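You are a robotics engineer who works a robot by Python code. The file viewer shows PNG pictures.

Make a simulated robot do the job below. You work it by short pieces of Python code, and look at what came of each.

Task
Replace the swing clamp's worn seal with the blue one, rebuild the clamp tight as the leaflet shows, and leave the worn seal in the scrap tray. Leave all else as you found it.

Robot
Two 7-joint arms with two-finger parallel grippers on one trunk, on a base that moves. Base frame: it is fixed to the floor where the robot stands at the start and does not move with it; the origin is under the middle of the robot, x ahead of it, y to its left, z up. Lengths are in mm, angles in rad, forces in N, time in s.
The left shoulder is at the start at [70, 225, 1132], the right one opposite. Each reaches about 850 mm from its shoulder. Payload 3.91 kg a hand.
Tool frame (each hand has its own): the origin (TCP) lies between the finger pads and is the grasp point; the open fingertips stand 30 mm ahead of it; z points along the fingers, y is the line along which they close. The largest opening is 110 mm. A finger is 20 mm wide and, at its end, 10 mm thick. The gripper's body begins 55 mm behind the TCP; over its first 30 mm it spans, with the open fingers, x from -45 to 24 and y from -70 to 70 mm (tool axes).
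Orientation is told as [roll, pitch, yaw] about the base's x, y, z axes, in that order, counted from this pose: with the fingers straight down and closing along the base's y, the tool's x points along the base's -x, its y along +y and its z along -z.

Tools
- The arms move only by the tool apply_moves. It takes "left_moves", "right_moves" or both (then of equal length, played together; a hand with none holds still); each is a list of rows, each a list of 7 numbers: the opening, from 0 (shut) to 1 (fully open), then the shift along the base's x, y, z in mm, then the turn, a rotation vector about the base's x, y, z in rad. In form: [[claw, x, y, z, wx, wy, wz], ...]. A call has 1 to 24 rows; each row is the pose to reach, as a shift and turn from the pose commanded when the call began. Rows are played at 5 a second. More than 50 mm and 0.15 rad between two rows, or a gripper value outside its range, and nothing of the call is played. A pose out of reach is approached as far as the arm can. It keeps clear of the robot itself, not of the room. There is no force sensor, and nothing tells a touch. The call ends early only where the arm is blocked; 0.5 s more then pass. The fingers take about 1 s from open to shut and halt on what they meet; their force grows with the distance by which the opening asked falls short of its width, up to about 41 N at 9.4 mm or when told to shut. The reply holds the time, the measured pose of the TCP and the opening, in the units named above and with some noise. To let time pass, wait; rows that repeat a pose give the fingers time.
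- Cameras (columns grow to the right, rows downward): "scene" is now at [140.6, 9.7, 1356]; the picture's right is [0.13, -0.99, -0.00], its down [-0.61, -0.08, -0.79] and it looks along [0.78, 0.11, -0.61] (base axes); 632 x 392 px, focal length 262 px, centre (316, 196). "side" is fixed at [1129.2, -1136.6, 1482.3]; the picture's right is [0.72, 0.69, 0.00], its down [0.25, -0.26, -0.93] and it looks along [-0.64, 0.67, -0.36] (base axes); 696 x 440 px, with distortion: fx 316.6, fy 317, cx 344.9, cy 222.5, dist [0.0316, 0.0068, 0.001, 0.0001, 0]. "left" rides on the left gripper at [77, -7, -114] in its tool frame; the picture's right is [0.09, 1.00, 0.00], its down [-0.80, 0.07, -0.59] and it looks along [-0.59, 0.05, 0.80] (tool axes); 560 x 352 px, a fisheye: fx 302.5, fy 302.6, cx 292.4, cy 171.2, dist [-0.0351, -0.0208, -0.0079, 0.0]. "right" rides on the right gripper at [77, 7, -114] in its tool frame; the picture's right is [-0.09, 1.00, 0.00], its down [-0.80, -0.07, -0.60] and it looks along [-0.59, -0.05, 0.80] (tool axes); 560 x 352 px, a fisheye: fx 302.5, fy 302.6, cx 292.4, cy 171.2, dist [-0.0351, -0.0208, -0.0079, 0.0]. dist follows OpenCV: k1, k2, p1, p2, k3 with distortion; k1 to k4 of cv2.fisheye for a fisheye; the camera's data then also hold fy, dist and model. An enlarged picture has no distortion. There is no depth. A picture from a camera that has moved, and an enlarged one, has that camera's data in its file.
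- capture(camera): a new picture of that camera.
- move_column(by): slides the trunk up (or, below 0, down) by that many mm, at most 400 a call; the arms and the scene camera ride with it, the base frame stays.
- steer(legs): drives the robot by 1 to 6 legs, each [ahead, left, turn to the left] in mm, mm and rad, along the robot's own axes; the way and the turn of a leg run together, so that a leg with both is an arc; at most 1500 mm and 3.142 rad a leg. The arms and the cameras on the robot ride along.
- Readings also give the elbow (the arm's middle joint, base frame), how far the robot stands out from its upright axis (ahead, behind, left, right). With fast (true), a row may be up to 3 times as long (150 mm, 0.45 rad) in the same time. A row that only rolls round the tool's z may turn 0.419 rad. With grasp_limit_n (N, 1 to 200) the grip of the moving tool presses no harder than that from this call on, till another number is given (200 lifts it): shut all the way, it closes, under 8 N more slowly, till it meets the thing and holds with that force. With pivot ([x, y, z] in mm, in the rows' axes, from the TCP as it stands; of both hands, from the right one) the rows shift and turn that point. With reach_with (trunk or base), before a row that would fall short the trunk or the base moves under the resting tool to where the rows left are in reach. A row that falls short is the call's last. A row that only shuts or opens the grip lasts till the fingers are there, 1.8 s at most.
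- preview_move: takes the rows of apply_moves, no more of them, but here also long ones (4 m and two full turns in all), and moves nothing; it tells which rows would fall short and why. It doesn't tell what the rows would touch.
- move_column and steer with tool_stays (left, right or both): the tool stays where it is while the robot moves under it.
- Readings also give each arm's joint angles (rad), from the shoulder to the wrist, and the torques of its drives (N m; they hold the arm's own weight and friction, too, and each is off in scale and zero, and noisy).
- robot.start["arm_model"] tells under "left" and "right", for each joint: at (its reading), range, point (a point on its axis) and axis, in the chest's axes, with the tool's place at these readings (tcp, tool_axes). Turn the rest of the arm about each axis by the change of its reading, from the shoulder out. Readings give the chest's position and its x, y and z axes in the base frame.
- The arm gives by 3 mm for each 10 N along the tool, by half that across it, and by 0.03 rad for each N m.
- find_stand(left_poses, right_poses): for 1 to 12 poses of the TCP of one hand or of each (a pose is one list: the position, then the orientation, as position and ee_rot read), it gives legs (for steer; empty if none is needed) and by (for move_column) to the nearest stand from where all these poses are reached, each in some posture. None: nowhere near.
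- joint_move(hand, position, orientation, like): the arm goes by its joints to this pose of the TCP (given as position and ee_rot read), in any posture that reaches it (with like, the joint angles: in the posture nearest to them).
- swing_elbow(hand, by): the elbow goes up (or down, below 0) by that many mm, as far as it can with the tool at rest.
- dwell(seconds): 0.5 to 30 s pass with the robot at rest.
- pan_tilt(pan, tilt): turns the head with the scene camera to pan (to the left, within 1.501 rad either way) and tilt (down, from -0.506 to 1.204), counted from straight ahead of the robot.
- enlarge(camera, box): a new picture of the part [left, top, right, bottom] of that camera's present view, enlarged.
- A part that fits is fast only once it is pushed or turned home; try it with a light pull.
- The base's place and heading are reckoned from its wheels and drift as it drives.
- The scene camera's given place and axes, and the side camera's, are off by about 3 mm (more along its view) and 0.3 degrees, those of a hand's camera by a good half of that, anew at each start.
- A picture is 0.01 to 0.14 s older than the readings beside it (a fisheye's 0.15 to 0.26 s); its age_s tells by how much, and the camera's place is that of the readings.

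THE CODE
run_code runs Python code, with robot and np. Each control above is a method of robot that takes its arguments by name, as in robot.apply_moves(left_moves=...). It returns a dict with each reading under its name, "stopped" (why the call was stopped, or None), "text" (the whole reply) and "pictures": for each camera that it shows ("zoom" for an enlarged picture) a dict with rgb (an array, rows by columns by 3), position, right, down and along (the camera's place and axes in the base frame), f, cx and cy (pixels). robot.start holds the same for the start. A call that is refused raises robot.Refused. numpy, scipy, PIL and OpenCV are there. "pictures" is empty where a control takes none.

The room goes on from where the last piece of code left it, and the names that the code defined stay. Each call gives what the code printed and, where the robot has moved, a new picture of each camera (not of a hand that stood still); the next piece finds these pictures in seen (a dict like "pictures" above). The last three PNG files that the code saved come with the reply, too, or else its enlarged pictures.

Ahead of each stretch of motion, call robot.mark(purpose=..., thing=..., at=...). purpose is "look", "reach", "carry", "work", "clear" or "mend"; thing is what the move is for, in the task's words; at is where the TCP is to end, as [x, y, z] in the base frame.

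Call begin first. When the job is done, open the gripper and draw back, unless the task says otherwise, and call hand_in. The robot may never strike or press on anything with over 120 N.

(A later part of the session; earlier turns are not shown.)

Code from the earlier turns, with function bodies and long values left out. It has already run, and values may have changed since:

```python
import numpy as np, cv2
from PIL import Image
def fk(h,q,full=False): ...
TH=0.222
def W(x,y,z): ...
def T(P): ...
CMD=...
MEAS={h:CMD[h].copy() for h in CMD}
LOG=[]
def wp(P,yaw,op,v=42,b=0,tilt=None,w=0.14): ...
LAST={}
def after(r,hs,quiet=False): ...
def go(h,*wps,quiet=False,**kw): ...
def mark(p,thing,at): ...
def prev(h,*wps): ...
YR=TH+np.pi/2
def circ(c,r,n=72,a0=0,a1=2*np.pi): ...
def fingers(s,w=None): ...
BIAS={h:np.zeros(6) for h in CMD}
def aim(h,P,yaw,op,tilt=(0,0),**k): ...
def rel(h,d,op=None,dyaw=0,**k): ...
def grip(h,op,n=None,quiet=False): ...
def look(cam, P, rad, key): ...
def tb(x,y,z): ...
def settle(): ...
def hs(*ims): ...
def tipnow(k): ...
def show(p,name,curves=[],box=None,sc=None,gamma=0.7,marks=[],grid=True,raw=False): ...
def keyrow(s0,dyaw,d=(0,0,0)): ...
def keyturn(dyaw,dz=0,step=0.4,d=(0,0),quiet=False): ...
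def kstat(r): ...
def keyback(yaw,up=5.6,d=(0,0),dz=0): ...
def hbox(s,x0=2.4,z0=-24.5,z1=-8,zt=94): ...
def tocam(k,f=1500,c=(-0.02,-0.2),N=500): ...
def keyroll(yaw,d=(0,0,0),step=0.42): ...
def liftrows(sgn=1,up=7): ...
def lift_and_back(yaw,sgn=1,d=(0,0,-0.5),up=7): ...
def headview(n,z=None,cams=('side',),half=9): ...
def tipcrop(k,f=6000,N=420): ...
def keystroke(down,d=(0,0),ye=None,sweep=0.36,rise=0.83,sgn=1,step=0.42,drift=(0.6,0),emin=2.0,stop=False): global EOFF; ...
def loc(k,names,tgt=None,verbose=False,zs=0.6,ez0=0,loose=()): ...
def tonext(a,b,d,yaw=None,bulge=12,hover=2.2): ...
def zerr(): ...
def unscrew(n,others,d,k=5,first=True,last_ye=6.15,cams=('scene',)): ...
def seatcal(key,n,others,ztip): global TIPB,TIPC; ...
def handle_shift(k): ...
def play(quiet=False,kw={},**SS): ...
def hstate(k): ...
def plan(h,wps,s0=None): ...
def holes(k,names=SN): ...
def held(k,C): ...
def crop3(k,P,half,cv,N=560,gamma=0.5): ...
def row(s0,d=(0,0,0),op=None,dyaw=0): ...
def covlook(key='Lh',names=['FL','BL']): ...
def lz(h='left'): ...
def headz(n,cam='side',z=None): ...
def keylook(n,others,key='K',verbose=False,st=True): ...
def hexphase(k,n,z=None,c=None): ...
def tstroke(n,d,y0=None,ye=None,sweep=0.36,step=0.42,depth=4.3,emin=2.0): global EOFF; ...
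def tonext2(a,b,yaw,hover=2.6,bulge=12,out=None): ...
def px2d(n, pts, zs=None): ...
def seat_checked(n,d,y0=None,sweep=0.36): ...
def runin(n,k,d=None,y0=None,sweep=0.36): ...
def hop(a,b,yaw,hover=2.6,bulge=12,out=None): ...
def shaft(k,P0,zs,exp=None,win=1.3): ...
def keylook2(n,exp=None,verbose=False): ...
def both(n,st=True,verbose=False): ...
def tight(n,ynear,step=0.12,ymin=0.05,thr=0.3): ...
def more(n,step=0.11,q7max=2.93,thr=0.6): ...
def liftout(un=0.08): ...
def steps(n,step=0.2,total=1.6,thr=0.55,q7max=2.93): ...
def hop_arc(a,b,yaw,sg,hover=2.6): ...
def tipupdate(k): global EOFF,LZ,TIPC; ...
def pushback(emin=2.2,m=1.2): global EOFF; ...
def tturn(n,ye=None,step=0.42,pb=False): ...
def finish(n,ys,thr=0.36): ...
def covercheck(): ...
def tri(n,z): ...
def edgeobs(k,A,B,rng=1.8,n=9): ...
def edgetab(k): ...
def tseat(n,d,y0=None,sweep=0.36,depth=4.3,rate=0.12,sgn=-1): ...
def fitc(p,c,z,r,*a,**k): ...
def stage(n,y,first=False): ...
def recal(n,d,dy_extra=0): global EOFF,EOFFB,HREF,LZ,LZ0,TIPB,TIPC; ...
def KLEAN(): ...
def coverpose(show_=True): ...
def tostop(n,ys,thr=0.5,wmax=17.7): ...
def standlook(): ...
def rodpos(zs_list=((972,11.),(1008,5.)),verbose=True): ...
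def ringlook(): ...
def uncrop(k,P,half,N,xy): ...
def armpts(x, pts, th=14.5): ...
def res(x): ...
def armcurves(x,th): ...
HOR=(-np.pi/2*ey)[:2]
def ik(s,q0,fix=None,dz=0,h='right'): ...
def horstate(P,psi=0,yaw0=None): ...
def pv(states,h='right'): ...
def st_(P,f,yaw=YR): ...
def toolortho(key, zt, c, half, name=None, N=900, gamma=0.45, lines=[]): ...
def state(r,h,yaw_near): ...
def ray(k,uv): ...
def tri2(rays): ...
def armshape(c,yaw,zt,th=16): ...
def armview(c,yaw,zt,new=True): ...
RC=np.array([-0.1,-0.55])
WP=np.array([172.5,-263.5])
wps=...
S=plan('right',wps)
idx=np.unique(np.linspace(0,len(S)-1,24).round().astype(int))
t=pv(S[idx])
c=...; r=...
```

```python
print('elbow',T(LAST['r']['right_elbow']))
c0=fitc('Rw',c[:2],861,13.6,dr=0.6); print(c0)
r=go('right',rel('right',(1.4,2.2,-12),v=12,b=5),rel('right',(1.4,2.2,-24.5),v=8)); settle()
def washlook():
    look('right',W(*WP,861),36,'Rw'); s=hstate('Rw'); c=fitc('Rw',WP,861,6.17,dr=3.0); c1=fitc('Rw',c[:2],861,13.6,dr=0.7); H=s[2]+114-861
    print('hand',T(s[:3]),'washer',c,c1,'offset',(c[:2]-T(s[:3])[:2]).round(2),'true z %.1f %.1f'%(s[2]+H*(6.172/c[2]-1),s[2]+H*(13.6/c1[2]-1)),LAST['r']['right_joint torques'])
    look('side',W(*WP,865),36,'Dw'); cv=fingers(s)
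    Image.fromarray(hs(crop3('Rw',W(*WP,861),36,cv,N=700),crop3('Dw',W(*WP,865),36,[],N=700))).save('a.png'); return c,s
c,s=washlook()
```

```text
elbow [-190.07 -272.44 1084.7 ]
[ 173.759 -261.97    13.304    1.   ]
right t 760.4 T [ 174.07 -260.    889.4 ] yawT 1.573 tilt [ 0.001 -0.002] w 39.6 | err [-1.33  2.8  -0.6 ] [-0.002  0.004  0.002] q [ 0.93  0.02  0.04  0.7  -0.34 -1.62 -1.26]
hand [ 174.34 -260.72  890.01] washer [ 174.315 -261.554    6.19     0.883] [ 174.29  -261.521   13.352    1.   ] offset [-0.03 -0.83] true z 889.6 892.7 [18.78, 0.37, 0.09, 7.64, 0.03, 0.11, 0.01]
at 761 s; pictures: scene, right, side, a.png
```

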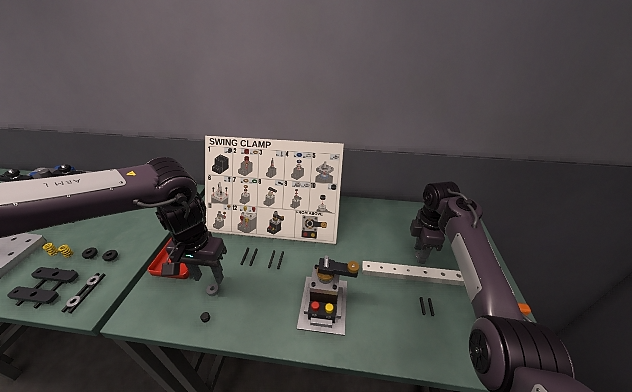

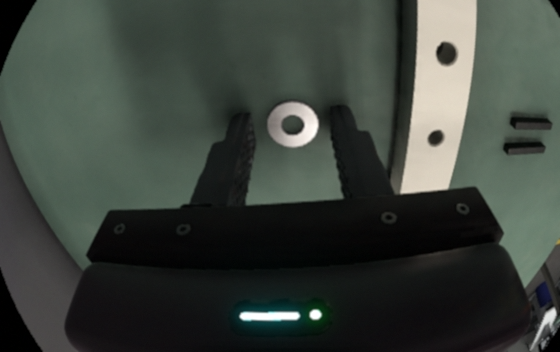

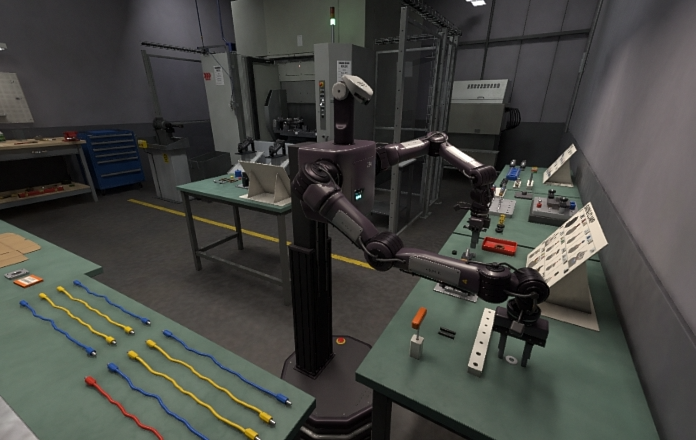

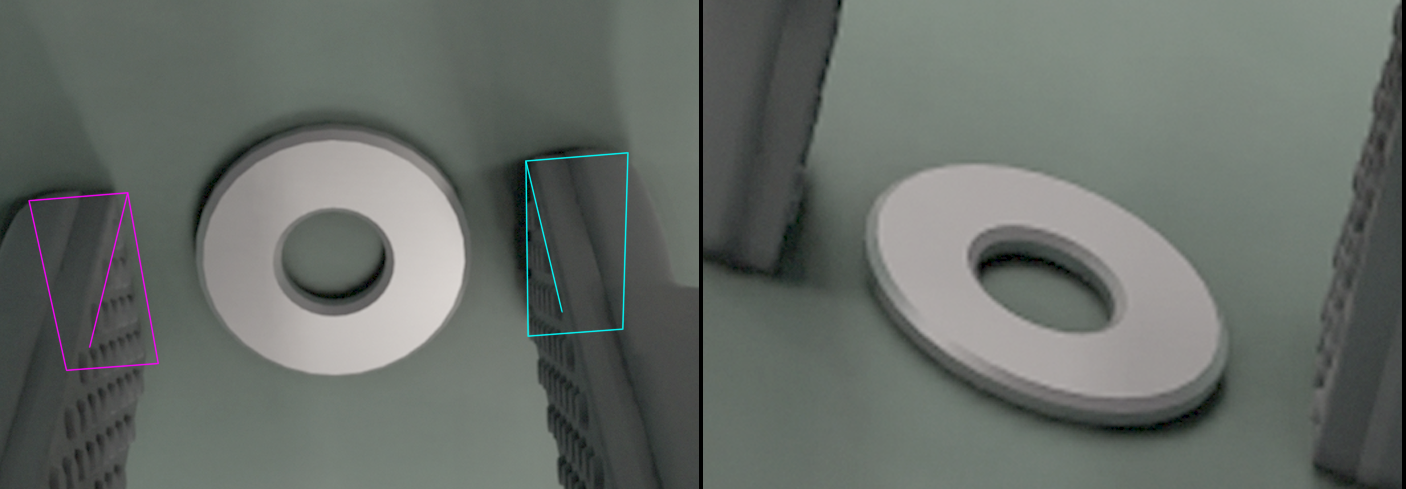

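```python
s1=row(CMD['right'],(0,-0.7,-1.9)); r=play(right=s1[None]); print(r['right_joint torques'])
r=grip('right',16,200); print(r['right_joint torques'])
if 26<MEAS['right'][6]<29:
    mark('carry','washer',W(0,-1.5,1026))
    r=go('right',rel('right',(0,0,5),v=3),rel('right',(0,0,16),v=6))
settle(); P=CMD['right'][:3]-[0,0,28]
look('right',P,36,'Rw'); look('side',P,36,'Dw'); print(MEAS['right'][6])
Image.fromarray(hs(crop3('Rw',P,30,[],N=700),crop3('Dw',P,30,[],N=700))).save('a.png')
```

```text
right t 761.2 T [ 174.07 -260.    889.4 ] yawT 1.573 tilt [ 0.001 -0.002] w 40.0 | err [-1.33  3.5   1.3 ] [-0.002  0.004  0.002] q [ 0.93  0.02  0.04  0.69 -0.34 -1.62 -1.27]
[17.16, 1.14, -0.11, 6.79, 0.09, 0.17, -0.05]
right t 762.2 T [ 174.34 -260.16  889.4 ] yawT 1.573 tilt [ 0.    -0.001] w 25.9 | err [-1.06  3.34  1.3 ] [-0.002  0.003  0.003] q [ 0.94  0.02  0.04  0.68 -0.34 -1.62 -1.27]
[16.56, 0.88, 0.11, 7.0, 0.03, 0.08, -0.03]
25.9
at 763 s; pictures: scene, right, side, a.png
```

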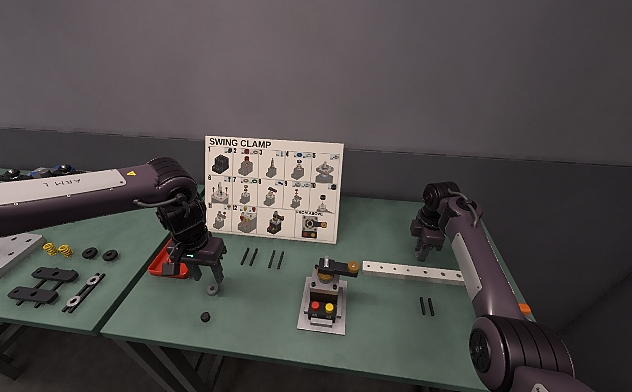

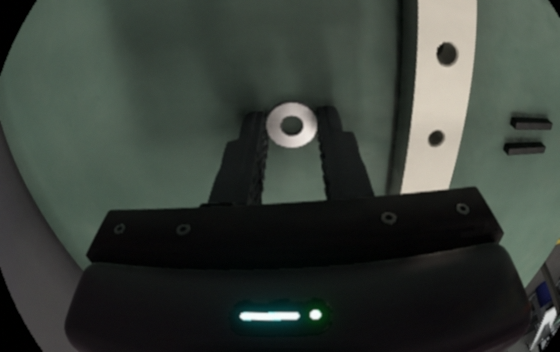

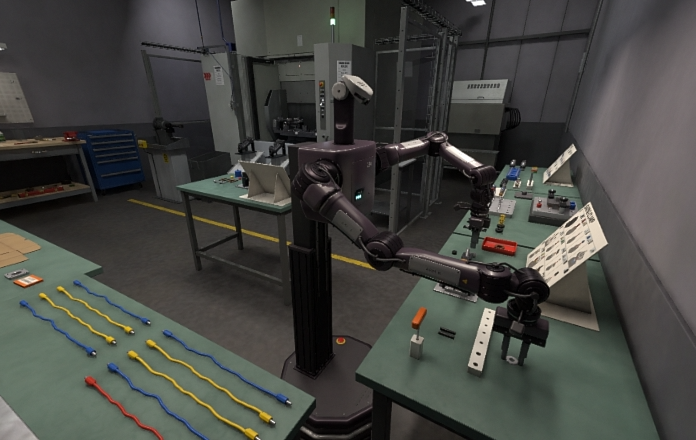

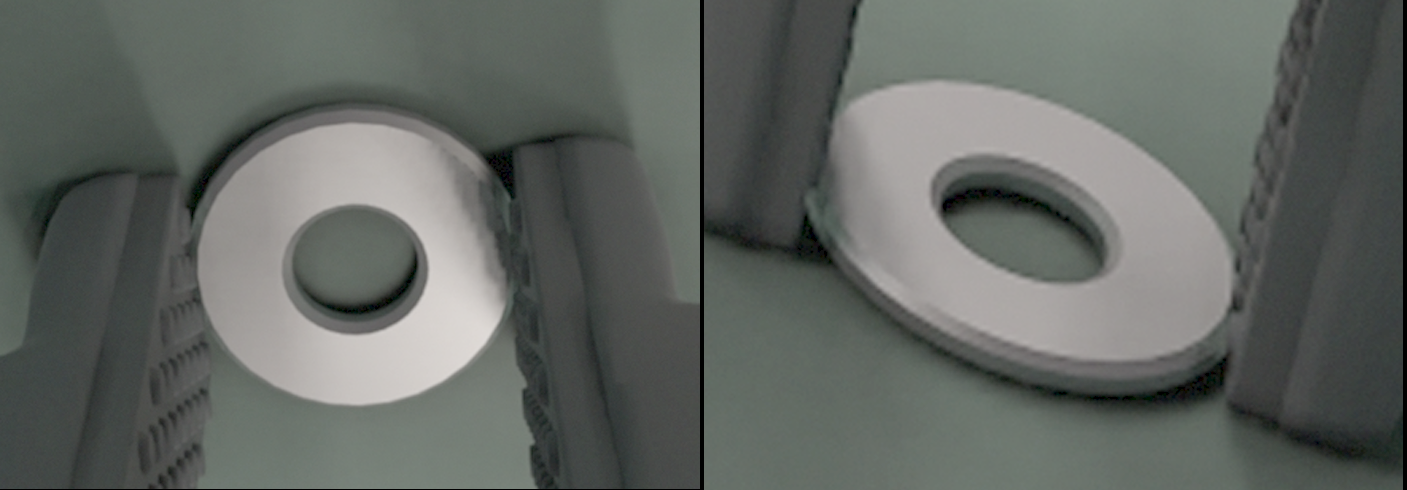

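```python
mark('carry','washer',W(0,-1.5,1027))
go('right',rel('right',(0,0,18),16,v=12))
settle()
print(T(MEAS['right'][:3]),MEAS['right'])
s=MEAS['right']
look('right',s[:3]+[0,0,-29],36,'Rw1'); look('side',s[:3]+[0,0,-29],36,'Dw1')
Image.fromarray(hs(crop3('Rw1',s[:3]+[0,0,-29],36,[],N=700),crop3('Dw1',s[:3]+[0,0,-29],36,[],N=700))).save('a.png')
toolortho('Rw1',27.3,(0,0),26,'b.png')
```

```text
right t 763.5 T [ 174.54 -260.21  906.2 ] yawT 1.573 tilt [-0.002 -0.001] w 25.9 | err [-0.86  3.29  0.1 ] [-0.002  0.001  0.003] q [ 0.94  0.01  0.05  0.72 -0.35 -1.66 -1.26]
[ 174.73 -260.25  906.  ] [ 996.3   -378.1    906.       1.799   -0.002   -0.001   25.9  ]
at 764 s; pictures: scene, right, side, a.png, b.png
```

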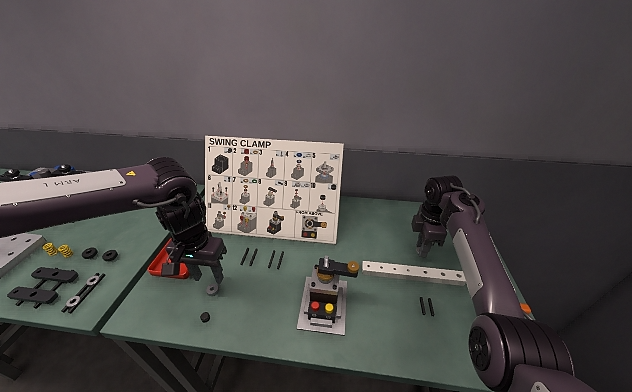

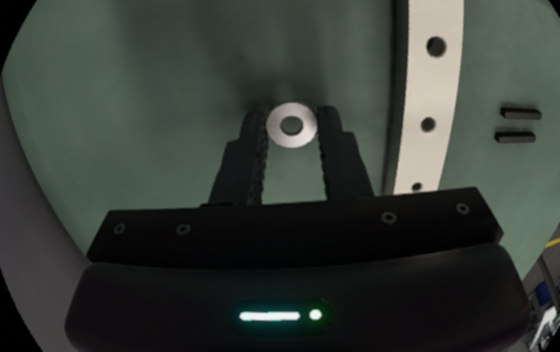

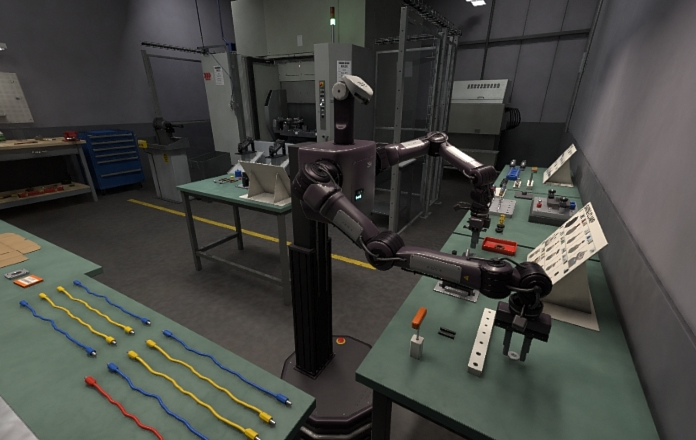

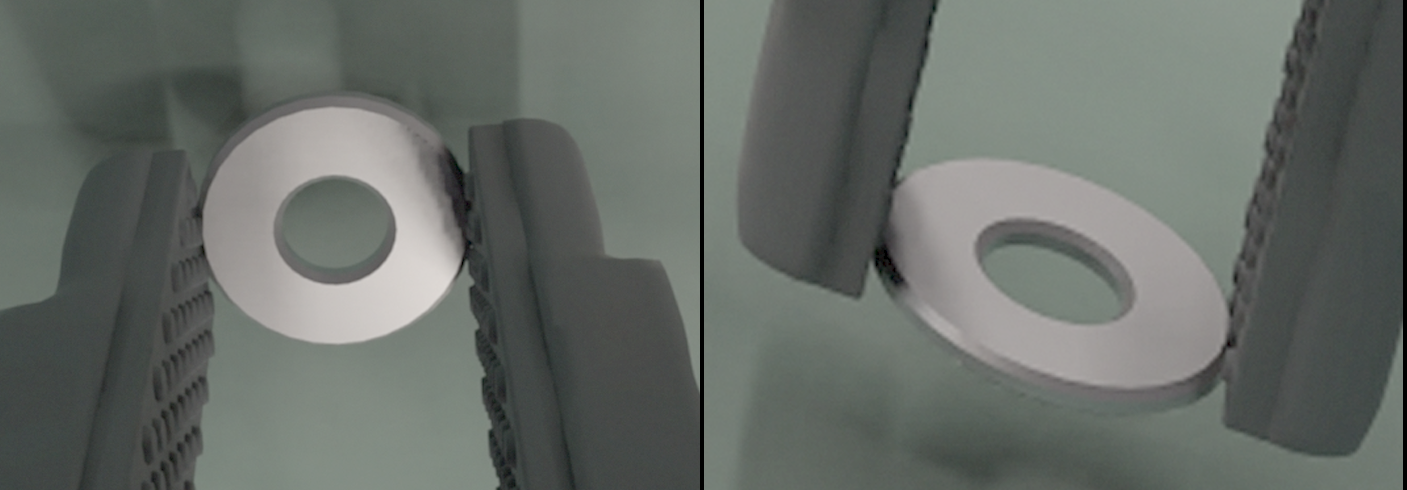

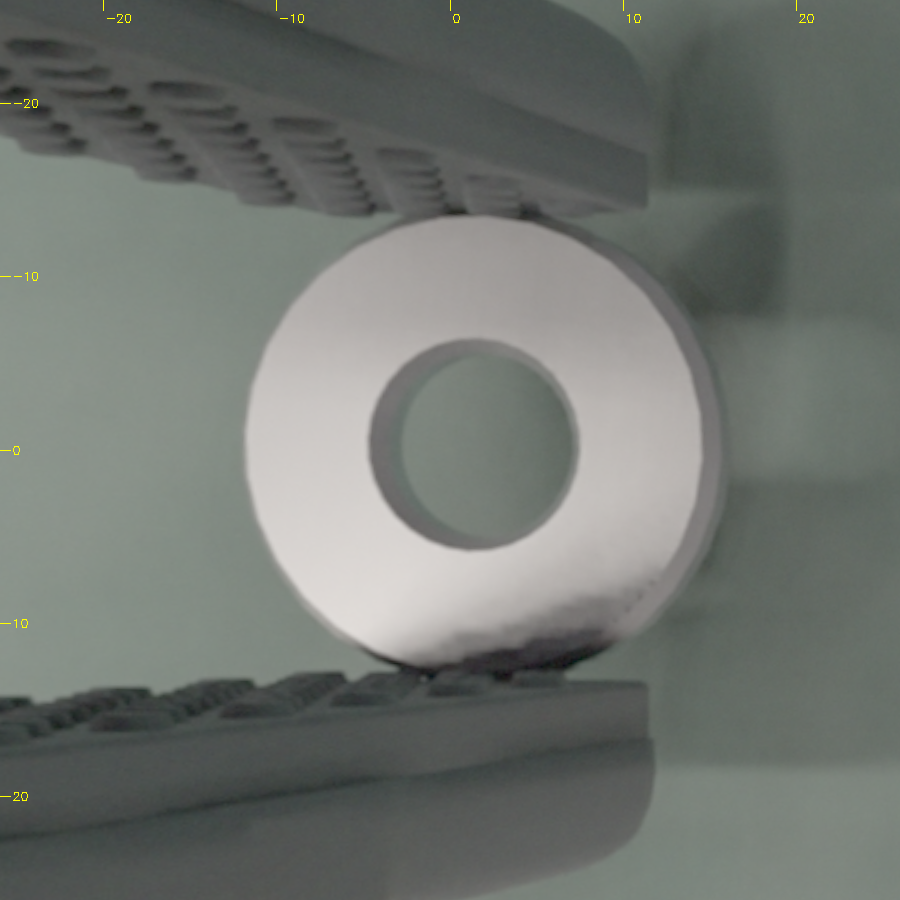

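```python
s=hstate('Rw1'); print('hand',T(s[:3]),s)
zt=s[2]-27.3
c0=fitc('Rw1',T(s[:3])[:2]+[0,-1.3],zt,6.17,dr=1.0); c1=fitc('Rw1',c0[:2],zt,13.3,dr=0.9); print(c0,c1,c0[:2]-T(s[:3])[:2])
wps=[aim('right',W(165,-245,985),YR,16,v=25,b=40),aim('right',W(70,-100,1064),YR,16,v=32,b=50),aim('right',W(0,-0.6,1062),YR,16,v=28)]
prev('right',*wps)
S=plan('right',wps); print(np.c_[[T(x[:3]) for x in S],S[:,3]].round(1))
print(LAST['r']['right_elbow'] if 'right_elbow' in LAST['r'] else [k for k in LAST['r']])
```

```text
hand [ 175.67 -261.54  906.26] [ 997.506 -379.148  906.256    1.796   -0.      -0.002   25.9  ]
[ 176.021 -262.95     6.109    1.   ] [ 176.018 -262.927   13.189    0.875] [ 0.351 -1.41 ]
14 right hand would fall short: row 6, 7, 8, 9, 10, 11, 12, 13, 14 (row 6: joint 6 at its end (1 is at the shoulder); short by 20.0 mm and 0.0 rad; another posture of the arm reaches the last pose; with reach_with the robot looks for a place from which the rows are in reach)
[[ 173.3 -259.5  924.4    1.8]
 [ 170.6 -254.3  948.4    1.8]
 [ 165.2 -245.1  972.3    1.8]
 [ 154.5 -228.2  992.8    1.8]
 [ 139.3 -205.  1007.1    1.8]
 [ 123.5 -180.9 1020.3    1.8]
 [ 107.7 -156.8 1033.4    1.8]
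 [  91.9 -132.7 1046.3    1.8]
 [  75.8 -108.5 1055.9    1.8]
 [  59.5  -84.7 1061.3    1.8]
 [  43.4  -61.5 1062.7    1.8]
 [  27.4  -38.9 1062.2    1.8]
 [  11.5  -16.2 1061.8    1.8]
 [   1.5   -2.1 1061.5    1.8]]
[647.8, -470.0, 1085.9]
at 764 s; pictures: scene, side
```

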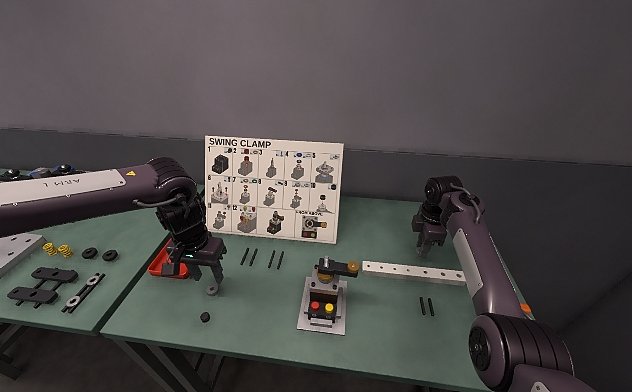

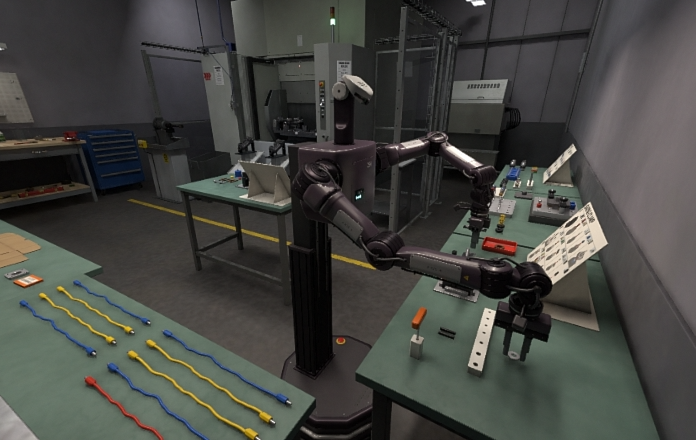

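```python
r=LAST['r']; Cp=np.array(r['chest position']); Ch=np.array(r['chest axes']).T
RNG=np.array(robot.start['arm_model']['right']['range'])
q0=np.array(r['right_joint angles'])
def elbow(q,h='right'): return Cp+Ch@fk(h,q,True)[2][3]
print(elbow(q0))
def scan(s,q0):
    q=q0.copy()
    for q3 in np.arange(0.0,2.5,0.3):
        q,e=ik(s,q,fix=(2,q3)); print('  ',q.round(2),'%.3f'%e,T(elbow(q)).round(0))
for P in [T(CMD['right'][:3]),(165,-245,985),(107,-157,1033),(0,0,1062),(0,0,1026)]:
    s=CMD['right'].copy(); s[:3]=W(*P); print(P); scan(s,q0)
for l in LOG[::-1]:
    m=l[1]['right']; t=T(m[:3])
    if np.hypot(t[0],t[1])<60: print(t,m[3]-TH,l[2]['right_joint angles'],l[2]['right_elbow'],l[2]['chest position']); break
```

```text
[ 647.872 -467.556 1086.446]
[ 175.4 -263.5  906.1]
   [ 0.94 -0.    0.    0.72 -0.03 -1.65 -1.55] 0.000 [-186. -264. 1085.]
   [ 0.97  0.03  0.2   0.66 -0.61 -1.63 -1.11] 0.114 [-181. -278. 1093.]
   [ 0.95  0.01  0.38  0.7  -0.7  -1.65 -1.12] 0.249 [-185. -276. 1086.]
   [ 0.93 -0.01  0.56  0.73 -0.79 -1.67 -1.12] 0.381 [-188. -271. 1081.]
   [ 0.93 -0.04  0.76  0.76 -0.91 -1.7  -1.11] 0.505 [-190. -265. 1079.]
   [ 1.02 -0.09  1.07  0.73 -1.47 -2.01 -0.67] 0.522 [-178. -254. 1098.]
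   [ 1.03 -0.12  1.26  0.77 -1.47 -2.01 -0.79] 0.629 [-178. -249. 1098.]
   [ 1.05 -0.15  1.45  0.82 -1.47 -2.01 -0.91] 0.759 [-178. -241. 1100.]
   [ 1.08 -0.18  1.65  0.88 -1.47 -2.01 -1.06] 0.876 [-176. -232. 1104.]
(165, -245, 985)
   [ 0.94 -0.03  0.    0.93 -0.07 -1.87 -1.49] 0.000 [-185. -256. 1086.]
   [ 1.12 -0.02  0.29  0.62 -1.08 -1.86 -0.63] 0.010 [-161. -265. 1132.]
   [ 1.13 -0.05  0.52  0.62 -1.36 -1.97 -0.44] 0.113 [-161. -260. 1133.]
   [ 1.13 -0.07  0.71  0.63 -1.47 -2.01 -0.43] 0.212 [-161. -257. 1132.]
   [ 1.12 -0.09  0.88  0.68 -1.47 -2.01 -0.52] 0.354 [-164. -252. 1126.]
   [ 1.11 -0.13  1.06  0.76 -1.47 -2.01 -0.63] 0.492 [-167. -242. 1122.]
   [ 1.11 -0.19  1.25  0.85 -1.47 -2.01 -0.76] 0.624 [-169. -227. 1120.]
   [ 1.14 -0.25  1.45  0.97 -1.47 -2.01 -0.91] 0.744 [-170. -209. 1124.]
   [ 1.19 -0.31  1.67  1.08 -1.47 -2.01 -1.09] 0.849 [-169. -191. 1136.]
(107, -157, 1033)
   [ 0.75 -0.19 -0.02  1.37 -0.24 -2.01 -1.23] 0.122 [-224. -206. 1045.]
   [ 0.77 -0.3   0.22  1.35 -0.66 -2.01 -0.97] 0.156 [-225. -179. 1053.]
   [ 0.81 -0.39  0.45  1.34 -0.97 -2.01 -0.81] 0.208 [-224. -158. 1066.]
   [ 0.9  -0.4   0.61  1.22 -1.15 -2.01 -0.71] 0.276 [-209. -158. 1084.]
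   [ 1.   -0.4   0.83  1.1  -1.36 -2.01 -0.6 ] 0.392 [-195. -161. 1105.]
   [ 1.06 -0.4   1.04  1.03 -1.47 -2.01 -0.59] 0.528 [-186. -163. 1118.]
   [ 1.12 -0.4   1.23  1.   -1.47 -2.01 -0.67] 0.674 [-181. -165. 1128.]
   [ 1.17 -0.4   1.43  0.99 -1.47 -2.01 -0.78] 0.820 [-177. -166. 1137.]
   [ 1.22 -0.4   1.65  1.   -1.47 -2.01 -0.91] 0.964 [-173. -166. 1147.]
(0, 0, 1062)
   [ 0.47 -0.4  -0.3   1.72 -0.29 -2.01 -0.91] 0.238 [-298. -142. 1011.]
   [ 0.47 -0.4  -0.27  1.72 -0.29 -2.01 -0.93] 0.234 [-297. -143. 1012.]
   [ 0.48 -0.4  -0.25  1.71 -0.3  -2.01 -0.95] 0.228 [-295. -143. 1012.]
   [ 0.49 -0.4  -0.22  1.7  -0.3  -2.01 -0.97] 0.251 [-293. -143. 1013.]
   [ 0.5  -0.4  -0.19  1.69 -0.3  -2.01 -0.99] 0.322 [-291. -144. 1014.]
   [ 0.51 -0.4  -0.16  1.67 -0.31 -2.01 -1.01] 0.393 [-288. -145. 1016.]
   [ 0.53 -0.4  -0.13  1.64 -0.31 -2.01 -1.02] 0.465 [-283. -145. 1019.]
   [ 0.55 -0.4  -0.09  1.61 -0.32 -2.01 -1.04] 0.540 [-277. -146. 1023.]
   [ 0.6  -0.4  -0.04  1.54 -0.33 -2.01 -1.05] 0.620 [-267. -147. 1030.]
(0, 0, 1026)
   [ 0.45 -0.4  -0.28  1.65 -0.35 -2.01 -0.86] 0.165 [-302. -142. 1008.]
   [ 0.45 -0.4  -0.25  1.64 -0.36 -2.01 -0.88] 0.161 [-301. -143. 1009.]
   [ 0.46 -0.4  -0.22  1.64 -0.36 -2.01 -0.9 ] 0.191 [-300. -143. 1009.]
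   [ 0.47 -0.4  -0.19  1.62 -0.37 -2.01 -0.92] 0.264 [-297. -144. 1011.]
   [ 0.48 -0.4  -0.16  1.61 -0.37 -2.01 -0.94] 0.337 [-294. -145. 1012.]
   [ 0.5  -0.4  -0.13  1.58 -0.38 -2.01 -0.95] 0.411 [-290. -145. 1015.]
   [ 0.53 -0.4  -0.09  1.54 -0.39 -2.01 -0.97] 0.487 [-283. -146. 1019.]
   [ 0.59 -0.4  -0.02  1.45 -0.42 -2.01 -0.97] 0.573 [-269. -147. 1028.]
   [ 1.2  -0.23  1.34  0.03 -1.47 -2.01 -0.06] 0.921 [-161. -215. 1144.]
[-19.41 -30.83 987.5 ] 1.5720834568484758 [0.131, 0.155, -1.171, 1.812, 1.183, -0.222, -1.634] [450.0, -540.5, 951.4] [282.7, -315.3, 1245.9]
at 764 s; pictures: none, as the robot has not moved
```

```python
def scan(s,q0):
    q=q0.copy()
    for q3 in np.arange(0.0,-2.5,-0.25):
        q,e=ik(s,q,fix=(2,q3)); print('  ',q.round(2),'%.3f'%e,T(elbow(q)).round(0))
for P in [T(CMD['right'][:3]),(165,-245,985),(107,-157,1033),(0,0,1062),(0,0,1026)]:
    s=CMD['right'].copy(); s[:3]=W(*P); print(P); scan(s,q0)
last=None
for l in LOG[-60:]:
    m=l[1]['right']; t=T(m[:3])
    if last is None or np.linalg.norm(t-last)>15: print(l[2]['t'],t,round(m[3]-TH,2),l[2]['right_joint angles'],T(np.array(l[2]['right_elbow']))); last=t
```

```text
[ 175.4 -263.5  906.1]
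   [ 0.94 -0.    0.    0.72 -0.03 -1.65 -1.55] 0.000 [-186. -264. 1085.]
   [ 0.97 -0.04 -0.17  0.65  0.59 -1.63 -2.04] 0.087 [-180. -249. 1094.]
   [ 0.95 -0.03 -0.32  0.69  0.66 -1.64 -2.03] 0.200 [-184. -251. 1088.]
   [ 0.94 -0.01 -0.48  0.72  0.74 -1.66 -2.02] 0.311 [-187. -254. 1083.]
   [ 0.93  0.02 -0.63  0.75  0.82 -1.68 -2.02] 0.419 [-189. -258. 1080.]
   [ 0.93  0.04 -0.79  0.77  0.93 -1.71 -2.04] 0.519 [-190. -263. 1078.]
   [ 1.02  0.09 -1.08  0.73  1.47 -2.01 -2.47] 0.523 [-178. -273. 1098.]
   [ 1.03  0.11 -1.23  0.76  1.47 -2.01 -2.38] 0.601 [-178. -278. 1098.]
   [ 1.04  0.13 -1.38  0.8   1.47 -2.01 -2.28] 0.710 [-178. -283. 1099.]
   [ 1.06  0.15 -1.55  0.84  1.47 -2.01 -2.16] 0.813 [-177. -290. 1102.]
(165, -245, 985)
   [ 0.94 -0.03  0.    0.93 -0.07 -1.87 -1.49] 0.000 [-185. -256. 1086.]
   [ 1.02 -0.01 -0.25  0.8   0.73 -1.88 -2.14] 0.000 [-174. -256. 1106.]
   [ 1.11 -0.03 -0.44  0.64  1.2  -1.91 -2.52] 0.063 [-163. -248. 1129.]
   [ 1.13 -0.   -0.64  0.61  1.47 -2.01 -2.71] 0.139 [-161. -252. 1134.]
   [ 1.12  0.02 -0.78  0.65  1.47 -2.01 -2.64] 0.236 [-163. -255. 1129.]
   [ 1.11  0.04 -0.92  0.7   1.47 -2.01 -2.56] 0.350 [-164. -261. 1124.]
   [ 1.11  0.07 -1.07  0.77  1.47 -2.01 -2.47] 0.461 [-166. -270. 1121.]
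   [ 1.11  0.12 -1.23  0.84  1.47 -2.01 -2.36] 0.566 [-167. -281. 1119.]
   [ 1.13  0.17 -1.39  0.92  1.47 -2.01 -2.24] 0.664 [-168. -295. 1121.]
   [ 1.16  0.22 -1.56  1.01  1.47 -2.01 -2.11] 0.752 [-167. -310. 1128.]
(107, -157, 1033)
   [ 0.75 -0.19 -0.02  1.37 -0.24 -2.01 -1.23] 0.122 [-224. -206. 1045.]
   [ 0.76 -0.09 -0.23  1.37  0.17 -2.01 -1.49] 0.126 [-219. -233. 1044.]
   [ 0.79  0.   -0.44  1.37  0.55 -2.01 -1.72] 0.170 [-213. -256. 1049.]
   [ 0.84  0.07 -0.62  1.36  0.84 -2.01 -1.88] 0.236 [-205. -275. 1058.]
   [ 0.89  0.14 -0.8   1.36  1.06 -2.01 -1.98] 0.313 [-198. -291. 1070.]
   [ 0.95  0.19 -0.98  1.37  1.25 -2.01 -2.03] 0.398 [-191. -305. 1082.]
   [ 1.02  0.24 -1.17  1.4   1.42 -2.01 -2.05] 0.494 [-184. -319. 1098.]
   [ 1.09  0.28 -1.34  1.43  1.47 -2.01 -1.98] 0.569 [-178. -330. 1114.]
   [ 1.16  0.31 -1.52  1.47  1.47 -2.01 -1.86] 0.641 [-171. -338. 1132.]
   [ 1.25  0.33 -1.69  1.52  1.47 -2.01 -1.73] 0.721 [-165. -344. 1153.]
(0, 0, 1062)
   [ 0.47 -0.4  -0.3   1.72 -0.29 -2.01 -0.91] 0.238 [-298. -142. 1011.]
   [ 0.47 -0.4  -0.32  1.72 -0.28 -2.01 -0.9 ] 0.241 [-298. -142. 1011.]
   [ 0.53 -0.27 -0.49  1.73  0.04 -2.01 -1.05] 0.261 [-280. -175. 1008.]
   [ 0.61 -0.15 -0.67  1.73  0.37 -2.01 -1.21] 0.305 [-259. -208. 1013.]
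   [ 0.7  -0.05 -0.86  1.73  0.68 -2.01 -1.34] 0.371 [-236. -236. 1027.]
   [ 0.81  0.04 -1.04  1.74  0.94 -2.01 -1.43] 0.452 [-215. -259. 1046.]
   [ 0.92  0.1  -1.23  1.75  1.18 -2.01 -1.49] 0.544 [-195. -277. 1071.]
   [ 1.05  0.15 -1.43  1.77  1.4  -2.01 -1.52] 0.642 [-177. -289. 1101.]
   [ 1.17  0.17 -1.6   1.79  1.47 -2.01 -1.44] 0.728 [-164. -295. 1130.]
   [ 1.28  0.17 -1.75  1.82  1.47 -2.01 -1.31] 0.812 [-154. -295. 1157.]
(0, 0, 1026)
   [ 0.45 -0.4  -0.28  1.65 -0.35 -2.01 -0.86] 0.165 [-302. -142. 1008.]
   [ 0.45 -0.4  -0.3   1.65 -0.34 -2.01 -0.85] 0.169 [-302. -142. 1008.]
   [ 0.51 -0.27 -0.49  1.65  0.04 -2.01 -1.05] 0.183 [-285. -176. 1004.]
   [ 0.59 -0.15 -0.69  1.66  0.41 -2.01 -1.25] 0.227 [-263. -208. 1010.]
   [ 0.68 -0.05 -0.87  1.66  0.73 -2.01 -1.39] 0.296 [-242. -234. 1022.]
   [ 0.78  0.02 -1.06  1.66  0.99 -2.01 -1.49] 0.383 [-222. -254. 1040.]
   [ 0.89  0.08 -1.24  1.68  1.22 -2.01 -1.55] 0.478 [-202. -270. 1062.]
   [ 1.    0.12 -1.44  1.69  1.43 -2.01 -1.57] 0.580 [-184. -281. 1088.]
   [ 1.11  0.14 -1.6   1.72  1.47 -2.01 -1.47] 0.666 [-171. -286. 1112.]
   [ 1.21  0.14 -1.75  1.74  1.47 -2.01 -1.34] 0.753 [-160. -287. 1138.]
690.5 [ -30.29  -29.05 1040.7 ] 4.05 [2.142, 0.08, -2.072, 1.574, -1.121, 0.562, -1.004] [-181.21 -275.4  1390.7 ]
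697.1 [ -43.15 -359.98 1008.  ] 1.56 [2.178, 0.997, -2.234, 1.833, -1.349, 0.269, 0.761] [-287.57 -510.04 1325.3 ]
699.9 [ -40.73 -359.3   992.5 ] 1.56 [2.136, 0.984, -2.239, 1.813, -1.316, 0.248, 0.763] [-279.58 -506.95 1317.4 ]
701.3 [ -39.55 -360.4   952.2 ] 1.56 [2.063, 0.972, -2.281, 1.799, -1.22, 0.199, 0.768] [-275.21 -508.06 1308.5 ]
706.0 [  97.26 -284.82  959.3 ] 1.57 [1.855, 0.449, -2.206, 1.145, -1.197, 0.44, 0.7] [-175.02 -382.41 1302.5 ]
723.7 [  98.5  -285.21  911.8 ] 1.58 [1.751, 0.431, -2.211, 1.094, -1.124, 0.4, 0.695] [-164.77 -377.99 1278.5 ]
728.7 [   1.18    0.25 1059.7 ] 1.57 [2.087, -0.044, -2.035, 1.318, -1.23, 0.618, 1.349] [-174.2 -237.3 1380.9]
731.9 [ 112.71 -301.51  948.  ] 1.36 [1.82, 0.452, -2.232, 1.063, -1.145, 0.48, 0.85] [-169.32 -384.85 1296.  ]
733.3 [ 108.99 -298.08  910.3 ] 1.36 [1.693, 0.456, -2.149, 1.012, -1.134, 0.387, 0.82] [-165.49 -383.78 1267.4 ]
736.6 [ 112.66 -296.37  950.6 ] 1.36 [1.766, 0.457, -2.133, 1.026, -1.211, 0.415, 0.805] [-166.3  -382.87 1291.7 ]
742.7 [ -26.06  -32.07 1045.6 ] 1.58 [0.293, 0.183, -1.297, 1.944, 1.358, -0.391, -1.752] [-350.96 -303.69  961.4 ]
744.2 [ -19.13  -30.07 1032.2 ] 1.58 [0.216, 0.159, -1.216, 1.913, 1.26, -0.332, -1.733] [-369.47 -294.93  957.  ]
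746.5 [ -19.18  -30.27 1011.1 ] 1.57 [0.148, 0.15, -1.169, 1.871, 1.194, -0.265, -1.695] [-389.01 -292.9   951.9 ]
750.0 [-18.77 -30.26 989.6 ] 1.57 [0.133, 0.161, -1.171, 1.817, 1.178, -0.225, -1.627] [-395.11 -297.14  949.9 ]
753.0 [-56.04 -32.16 989.6 ] 1.57 [0.047, 0.171, -1.211, 1.89, 1.227, -0.157, -1.698] [-420.18 -299.07  946.7 ]
758.9 [ 171.32 -263.06  914.  ] 1.57 [0.925, 0.01, 0.063, 0.773, -0.356, -1.698, -1.267] [-190.07 -272.44 1084.7 ]
760.4 [ 174.07 -260.    889.4 ] 1.57 [0.93, 0.016, 0.035, 0.695, -0.342, -1.621, -1.265] [-188.91 -273.63 1085.4 ]
763.5 [ 174.54 -260.21  906.2 ] 1.57 [0.942, 0.012, 0.047, 0.717, -0.351, -1.66, -1.264] [-185.5  -271.75 1085.9 ]
at 764 s; pictures: none, as the robot has not moved
```

```python
def simj(qa,qb,n=11):
    for f in np.linspace(0,1,n):
        q=qa+(qb-qa)*f; P,R,pts,axs=fk('right',q,True); P=Cp+Ch@P; R=Ch@R
        tip=P+R[:,2]*30; pw=[T(Cp+Ch@p) for p in pts]
        print('%.1f'%f,'tip',T(tip).round(0),'tilt %.2f'%np.arccos(-R[2,2]),'elbow',pw[3].round(0),'wrist',pw[4].round(0),pw[5].round(0))
s=CMD['right'].copy(); s[:3]=W(0,-0.6,1066); s[3]=YR; s[4:6]=0
for q3 in(-1.0,-1.15,-1.3):
    qb,e=ik(s,np.array([0.293, 0.183, -1.297, 1.944, 1.358, -0.391, -1.752]),fix=(2,q3)); print(qb.round(2),e)
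qb,e=ik(s,np.array([0.293, 0.183, -1.297, 1.944, 1.358, -0.391, -1.752])); print(qb.round(2),e)
simj(q0,qb)
s1=CMD['right'].copy(); s1[:3]=W(165,-245,985); qa,e=ik(s1,q0); print(qa.round(2),e); simj(qa,qb)
qh,e=ik(s,np.array([2.087, -0.044, -2.035, 1.318, -1.23, 0.618, 1.349])); print(qh.round(2),e); simj(qa,qh)
```

```text
[ 0.7  -0.04 -0.85  1.74  0.68 -2.01 -1.34] 0.38138059359017945
[ 0.77  0.01 -0.96  1.74  0.84 -2.01 -1.39] 0.4286400925761458
[ 0.83  0.05 -1.07  1.75  0.99 -2.01 -1.44] 0.4803247774323645
[ 0.52 -0.29 -0.47  1.73  0.   -2.01 -1.03] 0.26754115871878814
code203:5: RuntimeWarning: invalid value encountered in arccos
  print('%.1f'%f,'tip',T(tip).round(0),'tilt %.2f'%np.arccos(-R[2,2]),'elbow',pw[3].round(0),'wrist',pw[4].round(0),pw[5].round(0))
0.0 tip [ 172. -259.  878.] tilt nan elbow [-185. -269. 1086.] wrist [ 101. -281. 1091.] [ 172. -258. 1098.]
0.1 tip [ 170. -238.  888.] tilt 0.04 elbow [-192. -259. 1076.] wrist [  93. -255. 1098.] [ 163. -231. 1108.]
0.2 tip [ 164. -215.  900.] tilt 0.08 elbow [-200. -249. 1066.] wrist [  83. -229. 1104.] [ 152. -203. 1119.]
0.3 tip [ 156. -188.  912.] tilt 0.11 elbow [-208. -239. 1056.] wrist [  70. -202. 1112.] [ 137. -174. 1131.]
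0.4 tip [ 145. -160.  925.] tilt 0.13 elbow [-217. -229. 1047.] wrist [  54. -175. 1120.] [ 119. -146. 1143.]
0.5 tip [ 131. -130.  940.] tilt 0.16 elbow [-227. -219. 1039.] wrist [  35. -150. 1129.] [  98. -119. 1157.]
0.6 tip [ 113. -100.  955.] tilt 0.18 elbow [-237. -209. 1031.] wrist [  14. -126. 1139.] [  74.  -94. 1172.]
0.7 tip [ 93. -71. 972.] tilt 0.21 elbow [-248. -199. 1024.] wrist [ -10. -104. 1150.] [  47.  -72. 1187.]
0.8 tip [ 69. -43. 990.] tilt 0.24 elbow [-259. -189. 1018.] wrist [ -36.  -84. 1162.] [  18.  -53. 1204.]
0.9 tip [  42.  -16. 1009.] tilt 0.27 elbow [-271. -180. 1013.] wrist [ -63.  -68. 1174.] [ -13.  -38. 1221.]
1.0 tip [  13.    7. 1029.] tilt 0.31 elbow [-283. -170. 1008.] wrist [ -92.  -56. 1187.] [ -45.  -27. 1238.]
[ 0.96 -0.04  0.1   0.91 -0.36 -1.87 -1.26] 9.109735776746675e-07
0.0 tip [ 165. -245.  955.] tilt nan elbow [-182. -254. 1091.] wrist [  96. -267. 1153.] [ 164. -244. 1175.]
0.1 tip [ 160. -226.  958.] tilt 0.04 elbow [-190. -245. 1080.] wrist [  86. -243. 1153.] [ 153. -220. 1178.]
0.2 tip [ 152. -203.  962.] tilt 0.07 elbow [-198. -237. 1070.] wrist [  74. -219. 1154.] [ 140. -194. 1181.]
0.3 tip [ 143. -179.  967.] tilt 0.10 elbow [-207. -228. 1060.] wrist [  60. -195. 1156.] [ 124. -169. 1186.]
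0.4 tip [ 132. -153.  972.] tilt 0.13 elbow [-216. -220. 1050.] wrist [  44. -171. 1158.] [ 106. -143. 1190.]
0.5 tip [ 118. -126.  979.] tilt 0.15 elbow [-226. -211. 1042.] wrist [  26. -148. 1161.] [  85. -119. 1196.]
0.6 tip [102. -99. 986.] tilt 0.18 elbow [-236. -203. 1033.] wrist [   6. -125. 1164.] [  63.  -96. 1203.]
0.7 tip [ 83. -71. 995.] tilt 0.21 elbow [-247. -195. 1026.] wrist [ -17. -105. 1169.] [  38.  -75. 1210.]
0.8 tip [  62.  -44. 1005.] tilt 0.24 elbow [-259. -186. 1019.] wrist [ -40.  -86. 1174.] [  12.  -56. 1219.]
0.9 tip [  39.  -17. 1016.] tilt 0.27 elbow [-270. -178. 1013.] wrist [ -66.  -69. 1180.] [ -16.  -40. 1228.]
1.0 tip [  13.    7. 1029.] tilt 0.31 elbow [-283. -170. 1008.] wrist [ -92.  -56. 1187.] [ -45.  -27. 1238.]
[ 2.08 -0.04 -2.04  1.32 -1.22  0.61  1.34] 4.785877801991121e-08
0.0 tip [ 165. -245.  955.] tilt nan elbow [-182. -254. 1091.] wrist [  96. -267. 1153.] [ 164. -244. 1175.]
0.1 tip [ 242. -192. 1049.] tilt 0.41 elbow [-167. -250. 1121.] wrist [  98. -217. 1225.] [ 155. -177. 1251.]
0.2 tip [ 282. -111. 1149.] tilt 0.76 elbow [-155. -246. 1151.] wrist [  85. -165. 1285.] [ 130. -110. 1308.]
0.3 tip [ 280.  -14. 1230.] tilt 1.03 elbow [-146. -242. 1182.] wrist [  62. -114. 1331.] [  96.  -49. 1344.]
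0.4 tip [ 244.   85. 1275.] tilt 1.18 elbow [-141. -239. 1213.] wrist [  33.  -67. 1360.] [  58.    3. 1359.]
0.5 tip [ 187.  166. 1274.] tilt 1.19 elbow [-140. -236. 1243.] wrist [   4.  -27. 1374.] [  24.   43. 1356.]
0.6 tip [ 127.  211. 1233.] tilt 1.07 elbow [-141. -234. 1273.] wrist [ -22.    5. 1374.] [  -2.   68. 1338.]
0.7 tip [  77.  212. 1169.] tilt 0.85 elbow [-145. -233. 1302.] wrist [ -40.   25. 1364.] [ -17.   75. 1313.]
0.8 tip [  42.  169. 1103.] tilt 0.58 elbow [-152. -233. 1330.] wrist [ -50.   33. 1348.] [ -20.   66. 1287.]
0.9 tip [  19.   93. 1055.] tilt 0.28 elbow [-161. -234. 1358.] wrist [ -50.   28. 1331.] [ -14.   40. 1266.]
1.0 tip [  -0.   -1. 1036.] tilt nan elbow [-173. -235. 1385.] wrist [ -42.    9. 1317.] [  -0.   -1. 1256.]
at 764 s; pictures: none, as the robot has not moved
```

```python
for D in(130,160,185):
    print('D',D); q=q0.copy()
    for P in [(172,-259,906+D),(130,-195,1064),(70,-100,1064),(0,0,1062),(0,0,1026),(0,-60,1075),(0,-200,1075)]:
        s=CMD['right'].copy(); s[:3]=W(*P); q,e=ik(s,q,dz=D); print('  ',P,q.round(2),'%.3f'%e,T(elbow(q)+[0,0,D]).round(0))
# preview as if the trunk were higher: same rows, 160 lower
S=[]
for f in np.linspace(0,1,12)[1:]:
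    s=CMD['right'].copy(); s[:3]=s[:3]*(1-f)+W(0,0,1062-160)*f; S.append(s)
print(pv(S))
RL=np.array(robot.start['arm_model']['left']['range']); print(RL.tolist())
```

```text
D 130
   (172, -259, 1036) [ 0.94  0.01  0.04  0.72 -0.35 -1.66 -1.26] 0.000 [-185. -270. 1216.]
   (130, -195, 1064) [ 0.77 -0.11  0.02  1.07 -0.34 -1.85 -1.19] 0.000 [-217. -233. 1177.]
   (70, -100, 1064) [ 0.6  -0.23 -0.14  1.3  -0.31 -1.94 -1.04] 0.000 [-259. -193. 1147.]
   (0, 0, 1062) [ 0.46 -0.32 -0.38  1.42 -0.26 -1.97 -0.86] 0.000 [-297. -163. 1132.]
   (0, 0, 1026) [ 0.43 -0.29 -0.4   1.37 -0.26 -1.89 -0.85] 0.000 [-302. -171. 1126.]
   (0, -60, 1075) [ 0.41 -0.18 -0.4   1.6  -0.   -2.01 -1.14] 0.038 [-305. -202. 1115.]
   (0, -200, 1075) [ 0.29 -0.04 -0.14  1.81  0.   -2.01 -1.43] 0.093 [-334. -249. 1096.]
D 160
   (172, -259, 1066) [ 0.94  0.01  0.04  0.72 -0.35 -1.66 -1.26] 0.000 [-185. -270. 1246.]
   (130, -195, 1064) [ 0.75 -0.09  0.    1.02 -0.35 -1.78 -1.18] 0.000 [-221. -237. 1201.]
   (70, -100, 1064) [ 0.57 -0.21 -0.16  1.26 -0.31 -1.87 -1.03] 0.000 [-264. -199. 1171.]
   (0, 0, 1062) [ 0.44 -0.3  -0.4   1.38 -0.26 -1.9  -0.85] 0.000 [-301. -170. 1157.]
   (0, 0, 1026) [ 0.42 -0.27 -0.42  1.31 -0.26 -1.81 -0.84] 0.000 [-305. -177. 1152.]
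   (0, -60, 1075) [ 0.38 -0.25 -0.29  1.53 -0.29 -1.98 -0.95] 0.000 [-313. -186. 1145.]
   (0, -200, 1075) [ 0.3  -0.04 -0.14  1.72 -0.   -2.01 -1.43] 0.010 [-332. -249. 1127.]
D 185
   (172, -259, 1091) [ 0.94  0.01  0.04  0.72 -0.35 -1.66 -1.26] 0.000 [-185. -270. 1271.]
   (130, -195, 1064) [ 0.74 -0.08 -0.02  0.97 -0.35 -1.71 -1.17] 0.000 [-223. -241. 1224.]
   (70, -100, 1064) [ 0.56 -0.19 -0.18  1.22 -0.31 -1.8  -1.03] 0.000 [-267. -204. 1193.]
   (0, 0, 1062) [ 0.42 -0.28 -0.41  1.34 -0.25 -1.84 -0.85] 0.000 [-304. -175. 1178.]
   (0, 0, 1026) [ 0.41 -0.25 -0.43  1.26 -0.25 -1.74 -0.84] 0.000 [-307. -182. 1175.]
   (0, -60, 1075) [ 0.36 -0.22 -0.31  1.49 -0.28 -1.91 -0.95] 0.000 [-318. -192. 1166.]
   (0, -200, 1075) [ 0.28 -0.14 -0.    1.66 -0.36 -1.96 -1.21] 0.000 [-338. -223. 1152.]
every row is in reach
[[-1.15192, 2.96706], [-0.40143, 2.56563], [-2.56563, 2.56563], [0.03491, 2.51327], [-1.46608, 1.46608], [-2.00713, 2.00713], [-3.00197, 3.00197]]
at 764 s; pictures: scene, side
```

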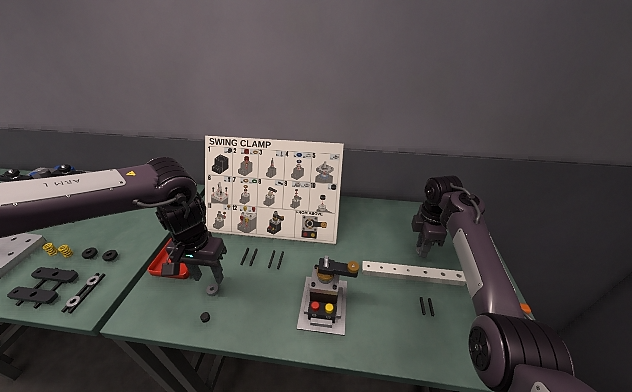

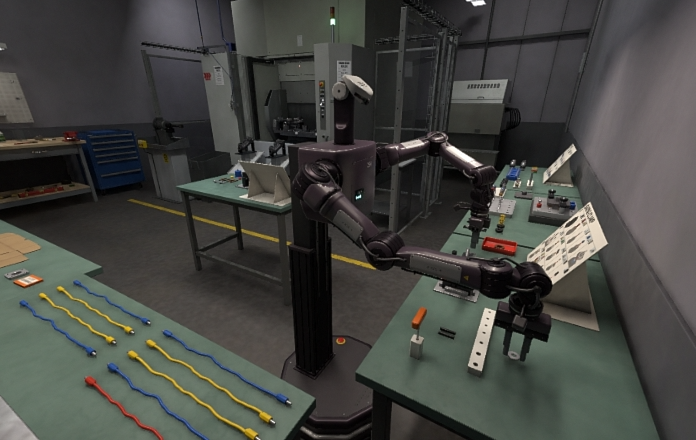

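```python
D=160
def st(h,P,yawT,op=40):
    s=CMD[h].copy(); s[:3]=W(*P); s[3]=TH+yawT; s[6]=op; return s
S=[st('left',(-18,287,896-D),0),st('left',(-18,250,1000-D),0),st('left',(0,0,1060-D),0),st('left',(0,0,1031-D),0)]+[st('left',(0,0,1031-D),-a) for a in np.arange(0.5,6.6,0.5)]
print(pv(S,'left'))
S=[st('left',(-18,287,896-D),0),st('left',(-18,250,1000-D),0),st('left',(0,0,1060-D),0),st('left',(0,0,1031-D),0)]+[st('left',(0,0,1031-D),a) for a in np.arange(0.1,1.2,0.1)]
print(pv(S,'left'))
S=[st('left',(-18,287,950-D),0),st('left',(-89,270,892-D),-np.pi/2),st('left',(-60,200,1050-D),-np.pi/2),st('left',(0,0,1075-D),-np.pi/2),st('left',(0,0,1040-D),-np.pi/2)]
print(pv(S,'left'))
```

```text
left hand would fall short: row 11, 12, 13, 14, 15, 16 (row 11: joint 5, 7 at its end (1 is at the shoulder); short by 2.0 mm and 2.321 rad; another posture of the arm reaches the last pose; with reach_with the robot looks for a place from which the rows are in reach)
left hand would fall short: row 10, 11, 12, 13, 14, 15 (row 10: joint 5, 7 at its end (1 is at the shoulder); short by 2.0 mm and 0.14 rad; another posture of the arm reaches the last pose; with reach_with the robot looks for a place from which the rows are in reach)
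every row is in reach
at 764 s; pictures: scene, side
```

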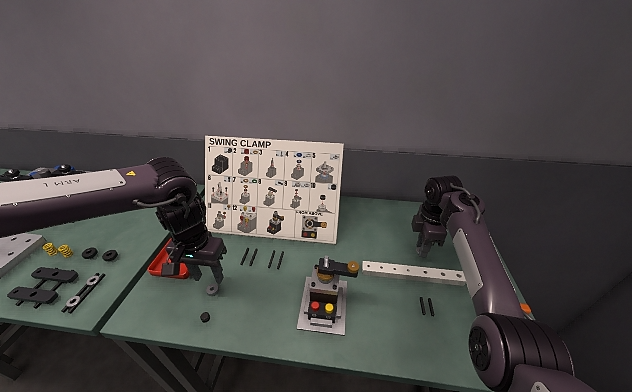

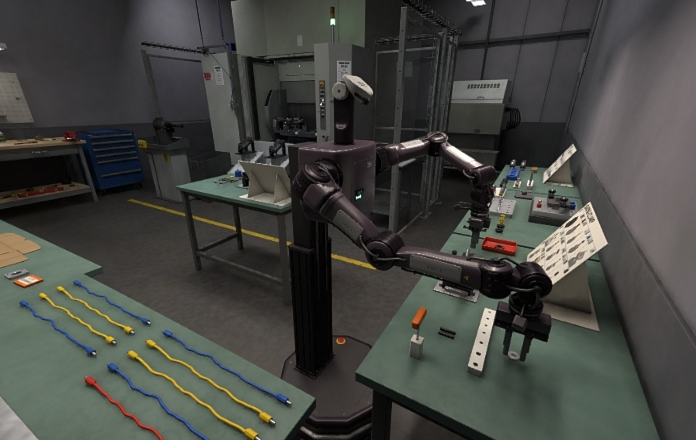

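```python
mark('carry','washer',W(0,-0.6,1027))
m0={h:MEAS[h].copy() for h in MEAS}
r=robot.move_column(by=160,tool_stays='left')
print(r['text'])
CMD['right'][2]+=160
after(r,['left','right'])
print({h:(MEAS[h]-m0[h]).round(3) for h in MEAS})
```

```text
t: 767.1
left_position: [688.2, 110.0, 941.4]
left_ee_rot: [-0.004, -0.007, 0.22]
left_gripper_width: 45.8
left_joint angles: [1.555, 0.813, -2.25, 1.44, -0.874, 0.068, 2.225]
left_joint torques: [25.71, -0.54, 6.29, -0.48, -0.03, -0.16, 0.16]
left_elbow: [464.5, 166.4, 1389.9]
right_position: [996.6, -379.8, 1066.0]
right_ee_rot: [-0.001, 0.002, 1.799]
right_gripper_width: 25.9
right_joint angles: [0.93, 0.009, 0.045, 0.742, -0.307, -1.672, -1.302]
right_joint torques: [18.8, -0.13, -0.16, 7.89, 0.06, 0.03, 0.0]
right_elbow: [645.3, -471.4, 1242.6]
trunk travel left (down, up): [-902.0, 38.0]
robot x, y, heading: [275.3, -322.9, 0.227]
stands out: [742.0, 265.0, 512.0, 320.0]
chest position: [285.3, -315.6, 1404.5]
chest axes: [[0.9752, 0.2211, -0.0051], [-0.2211, 0.9753, -0.0009], [0.0047, 0.002, 1.0]]
head pan, tilt: [0.134, 0.654]
left t 767.1 T [-16.2  284.46 941.4 ] yawT -0.006 tilt [-0.002 -0.008] w 45.8 | err [-1.18 -0.66  1.4 ] [-0.003 -0.003 -0.005] q [ 1.56  0.81 -2.25  1.44 -0.87  0.07  2.22]
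right t 767.1 T [ 174.64 -261.98 1066.  ] yawT 1.573 tilt [-0.002 -0.001] w 25.9 | err [-0.76  1.52 -0.1 ] [-0.002  0.001  0.003] q [ 0.93  0.01  0.04  0.74 -0.31 -1.67 -1.3 ]
{'left': array([ 0.3,  0.1, -0.4,  0. ,  0. ,  0. ,  0. ]), 'right': array([  0.3,  -1.7, 160. ,   0. ,   0. ,   0. ,   0. ])}
at 767 s; pictures: scene, right, side
```

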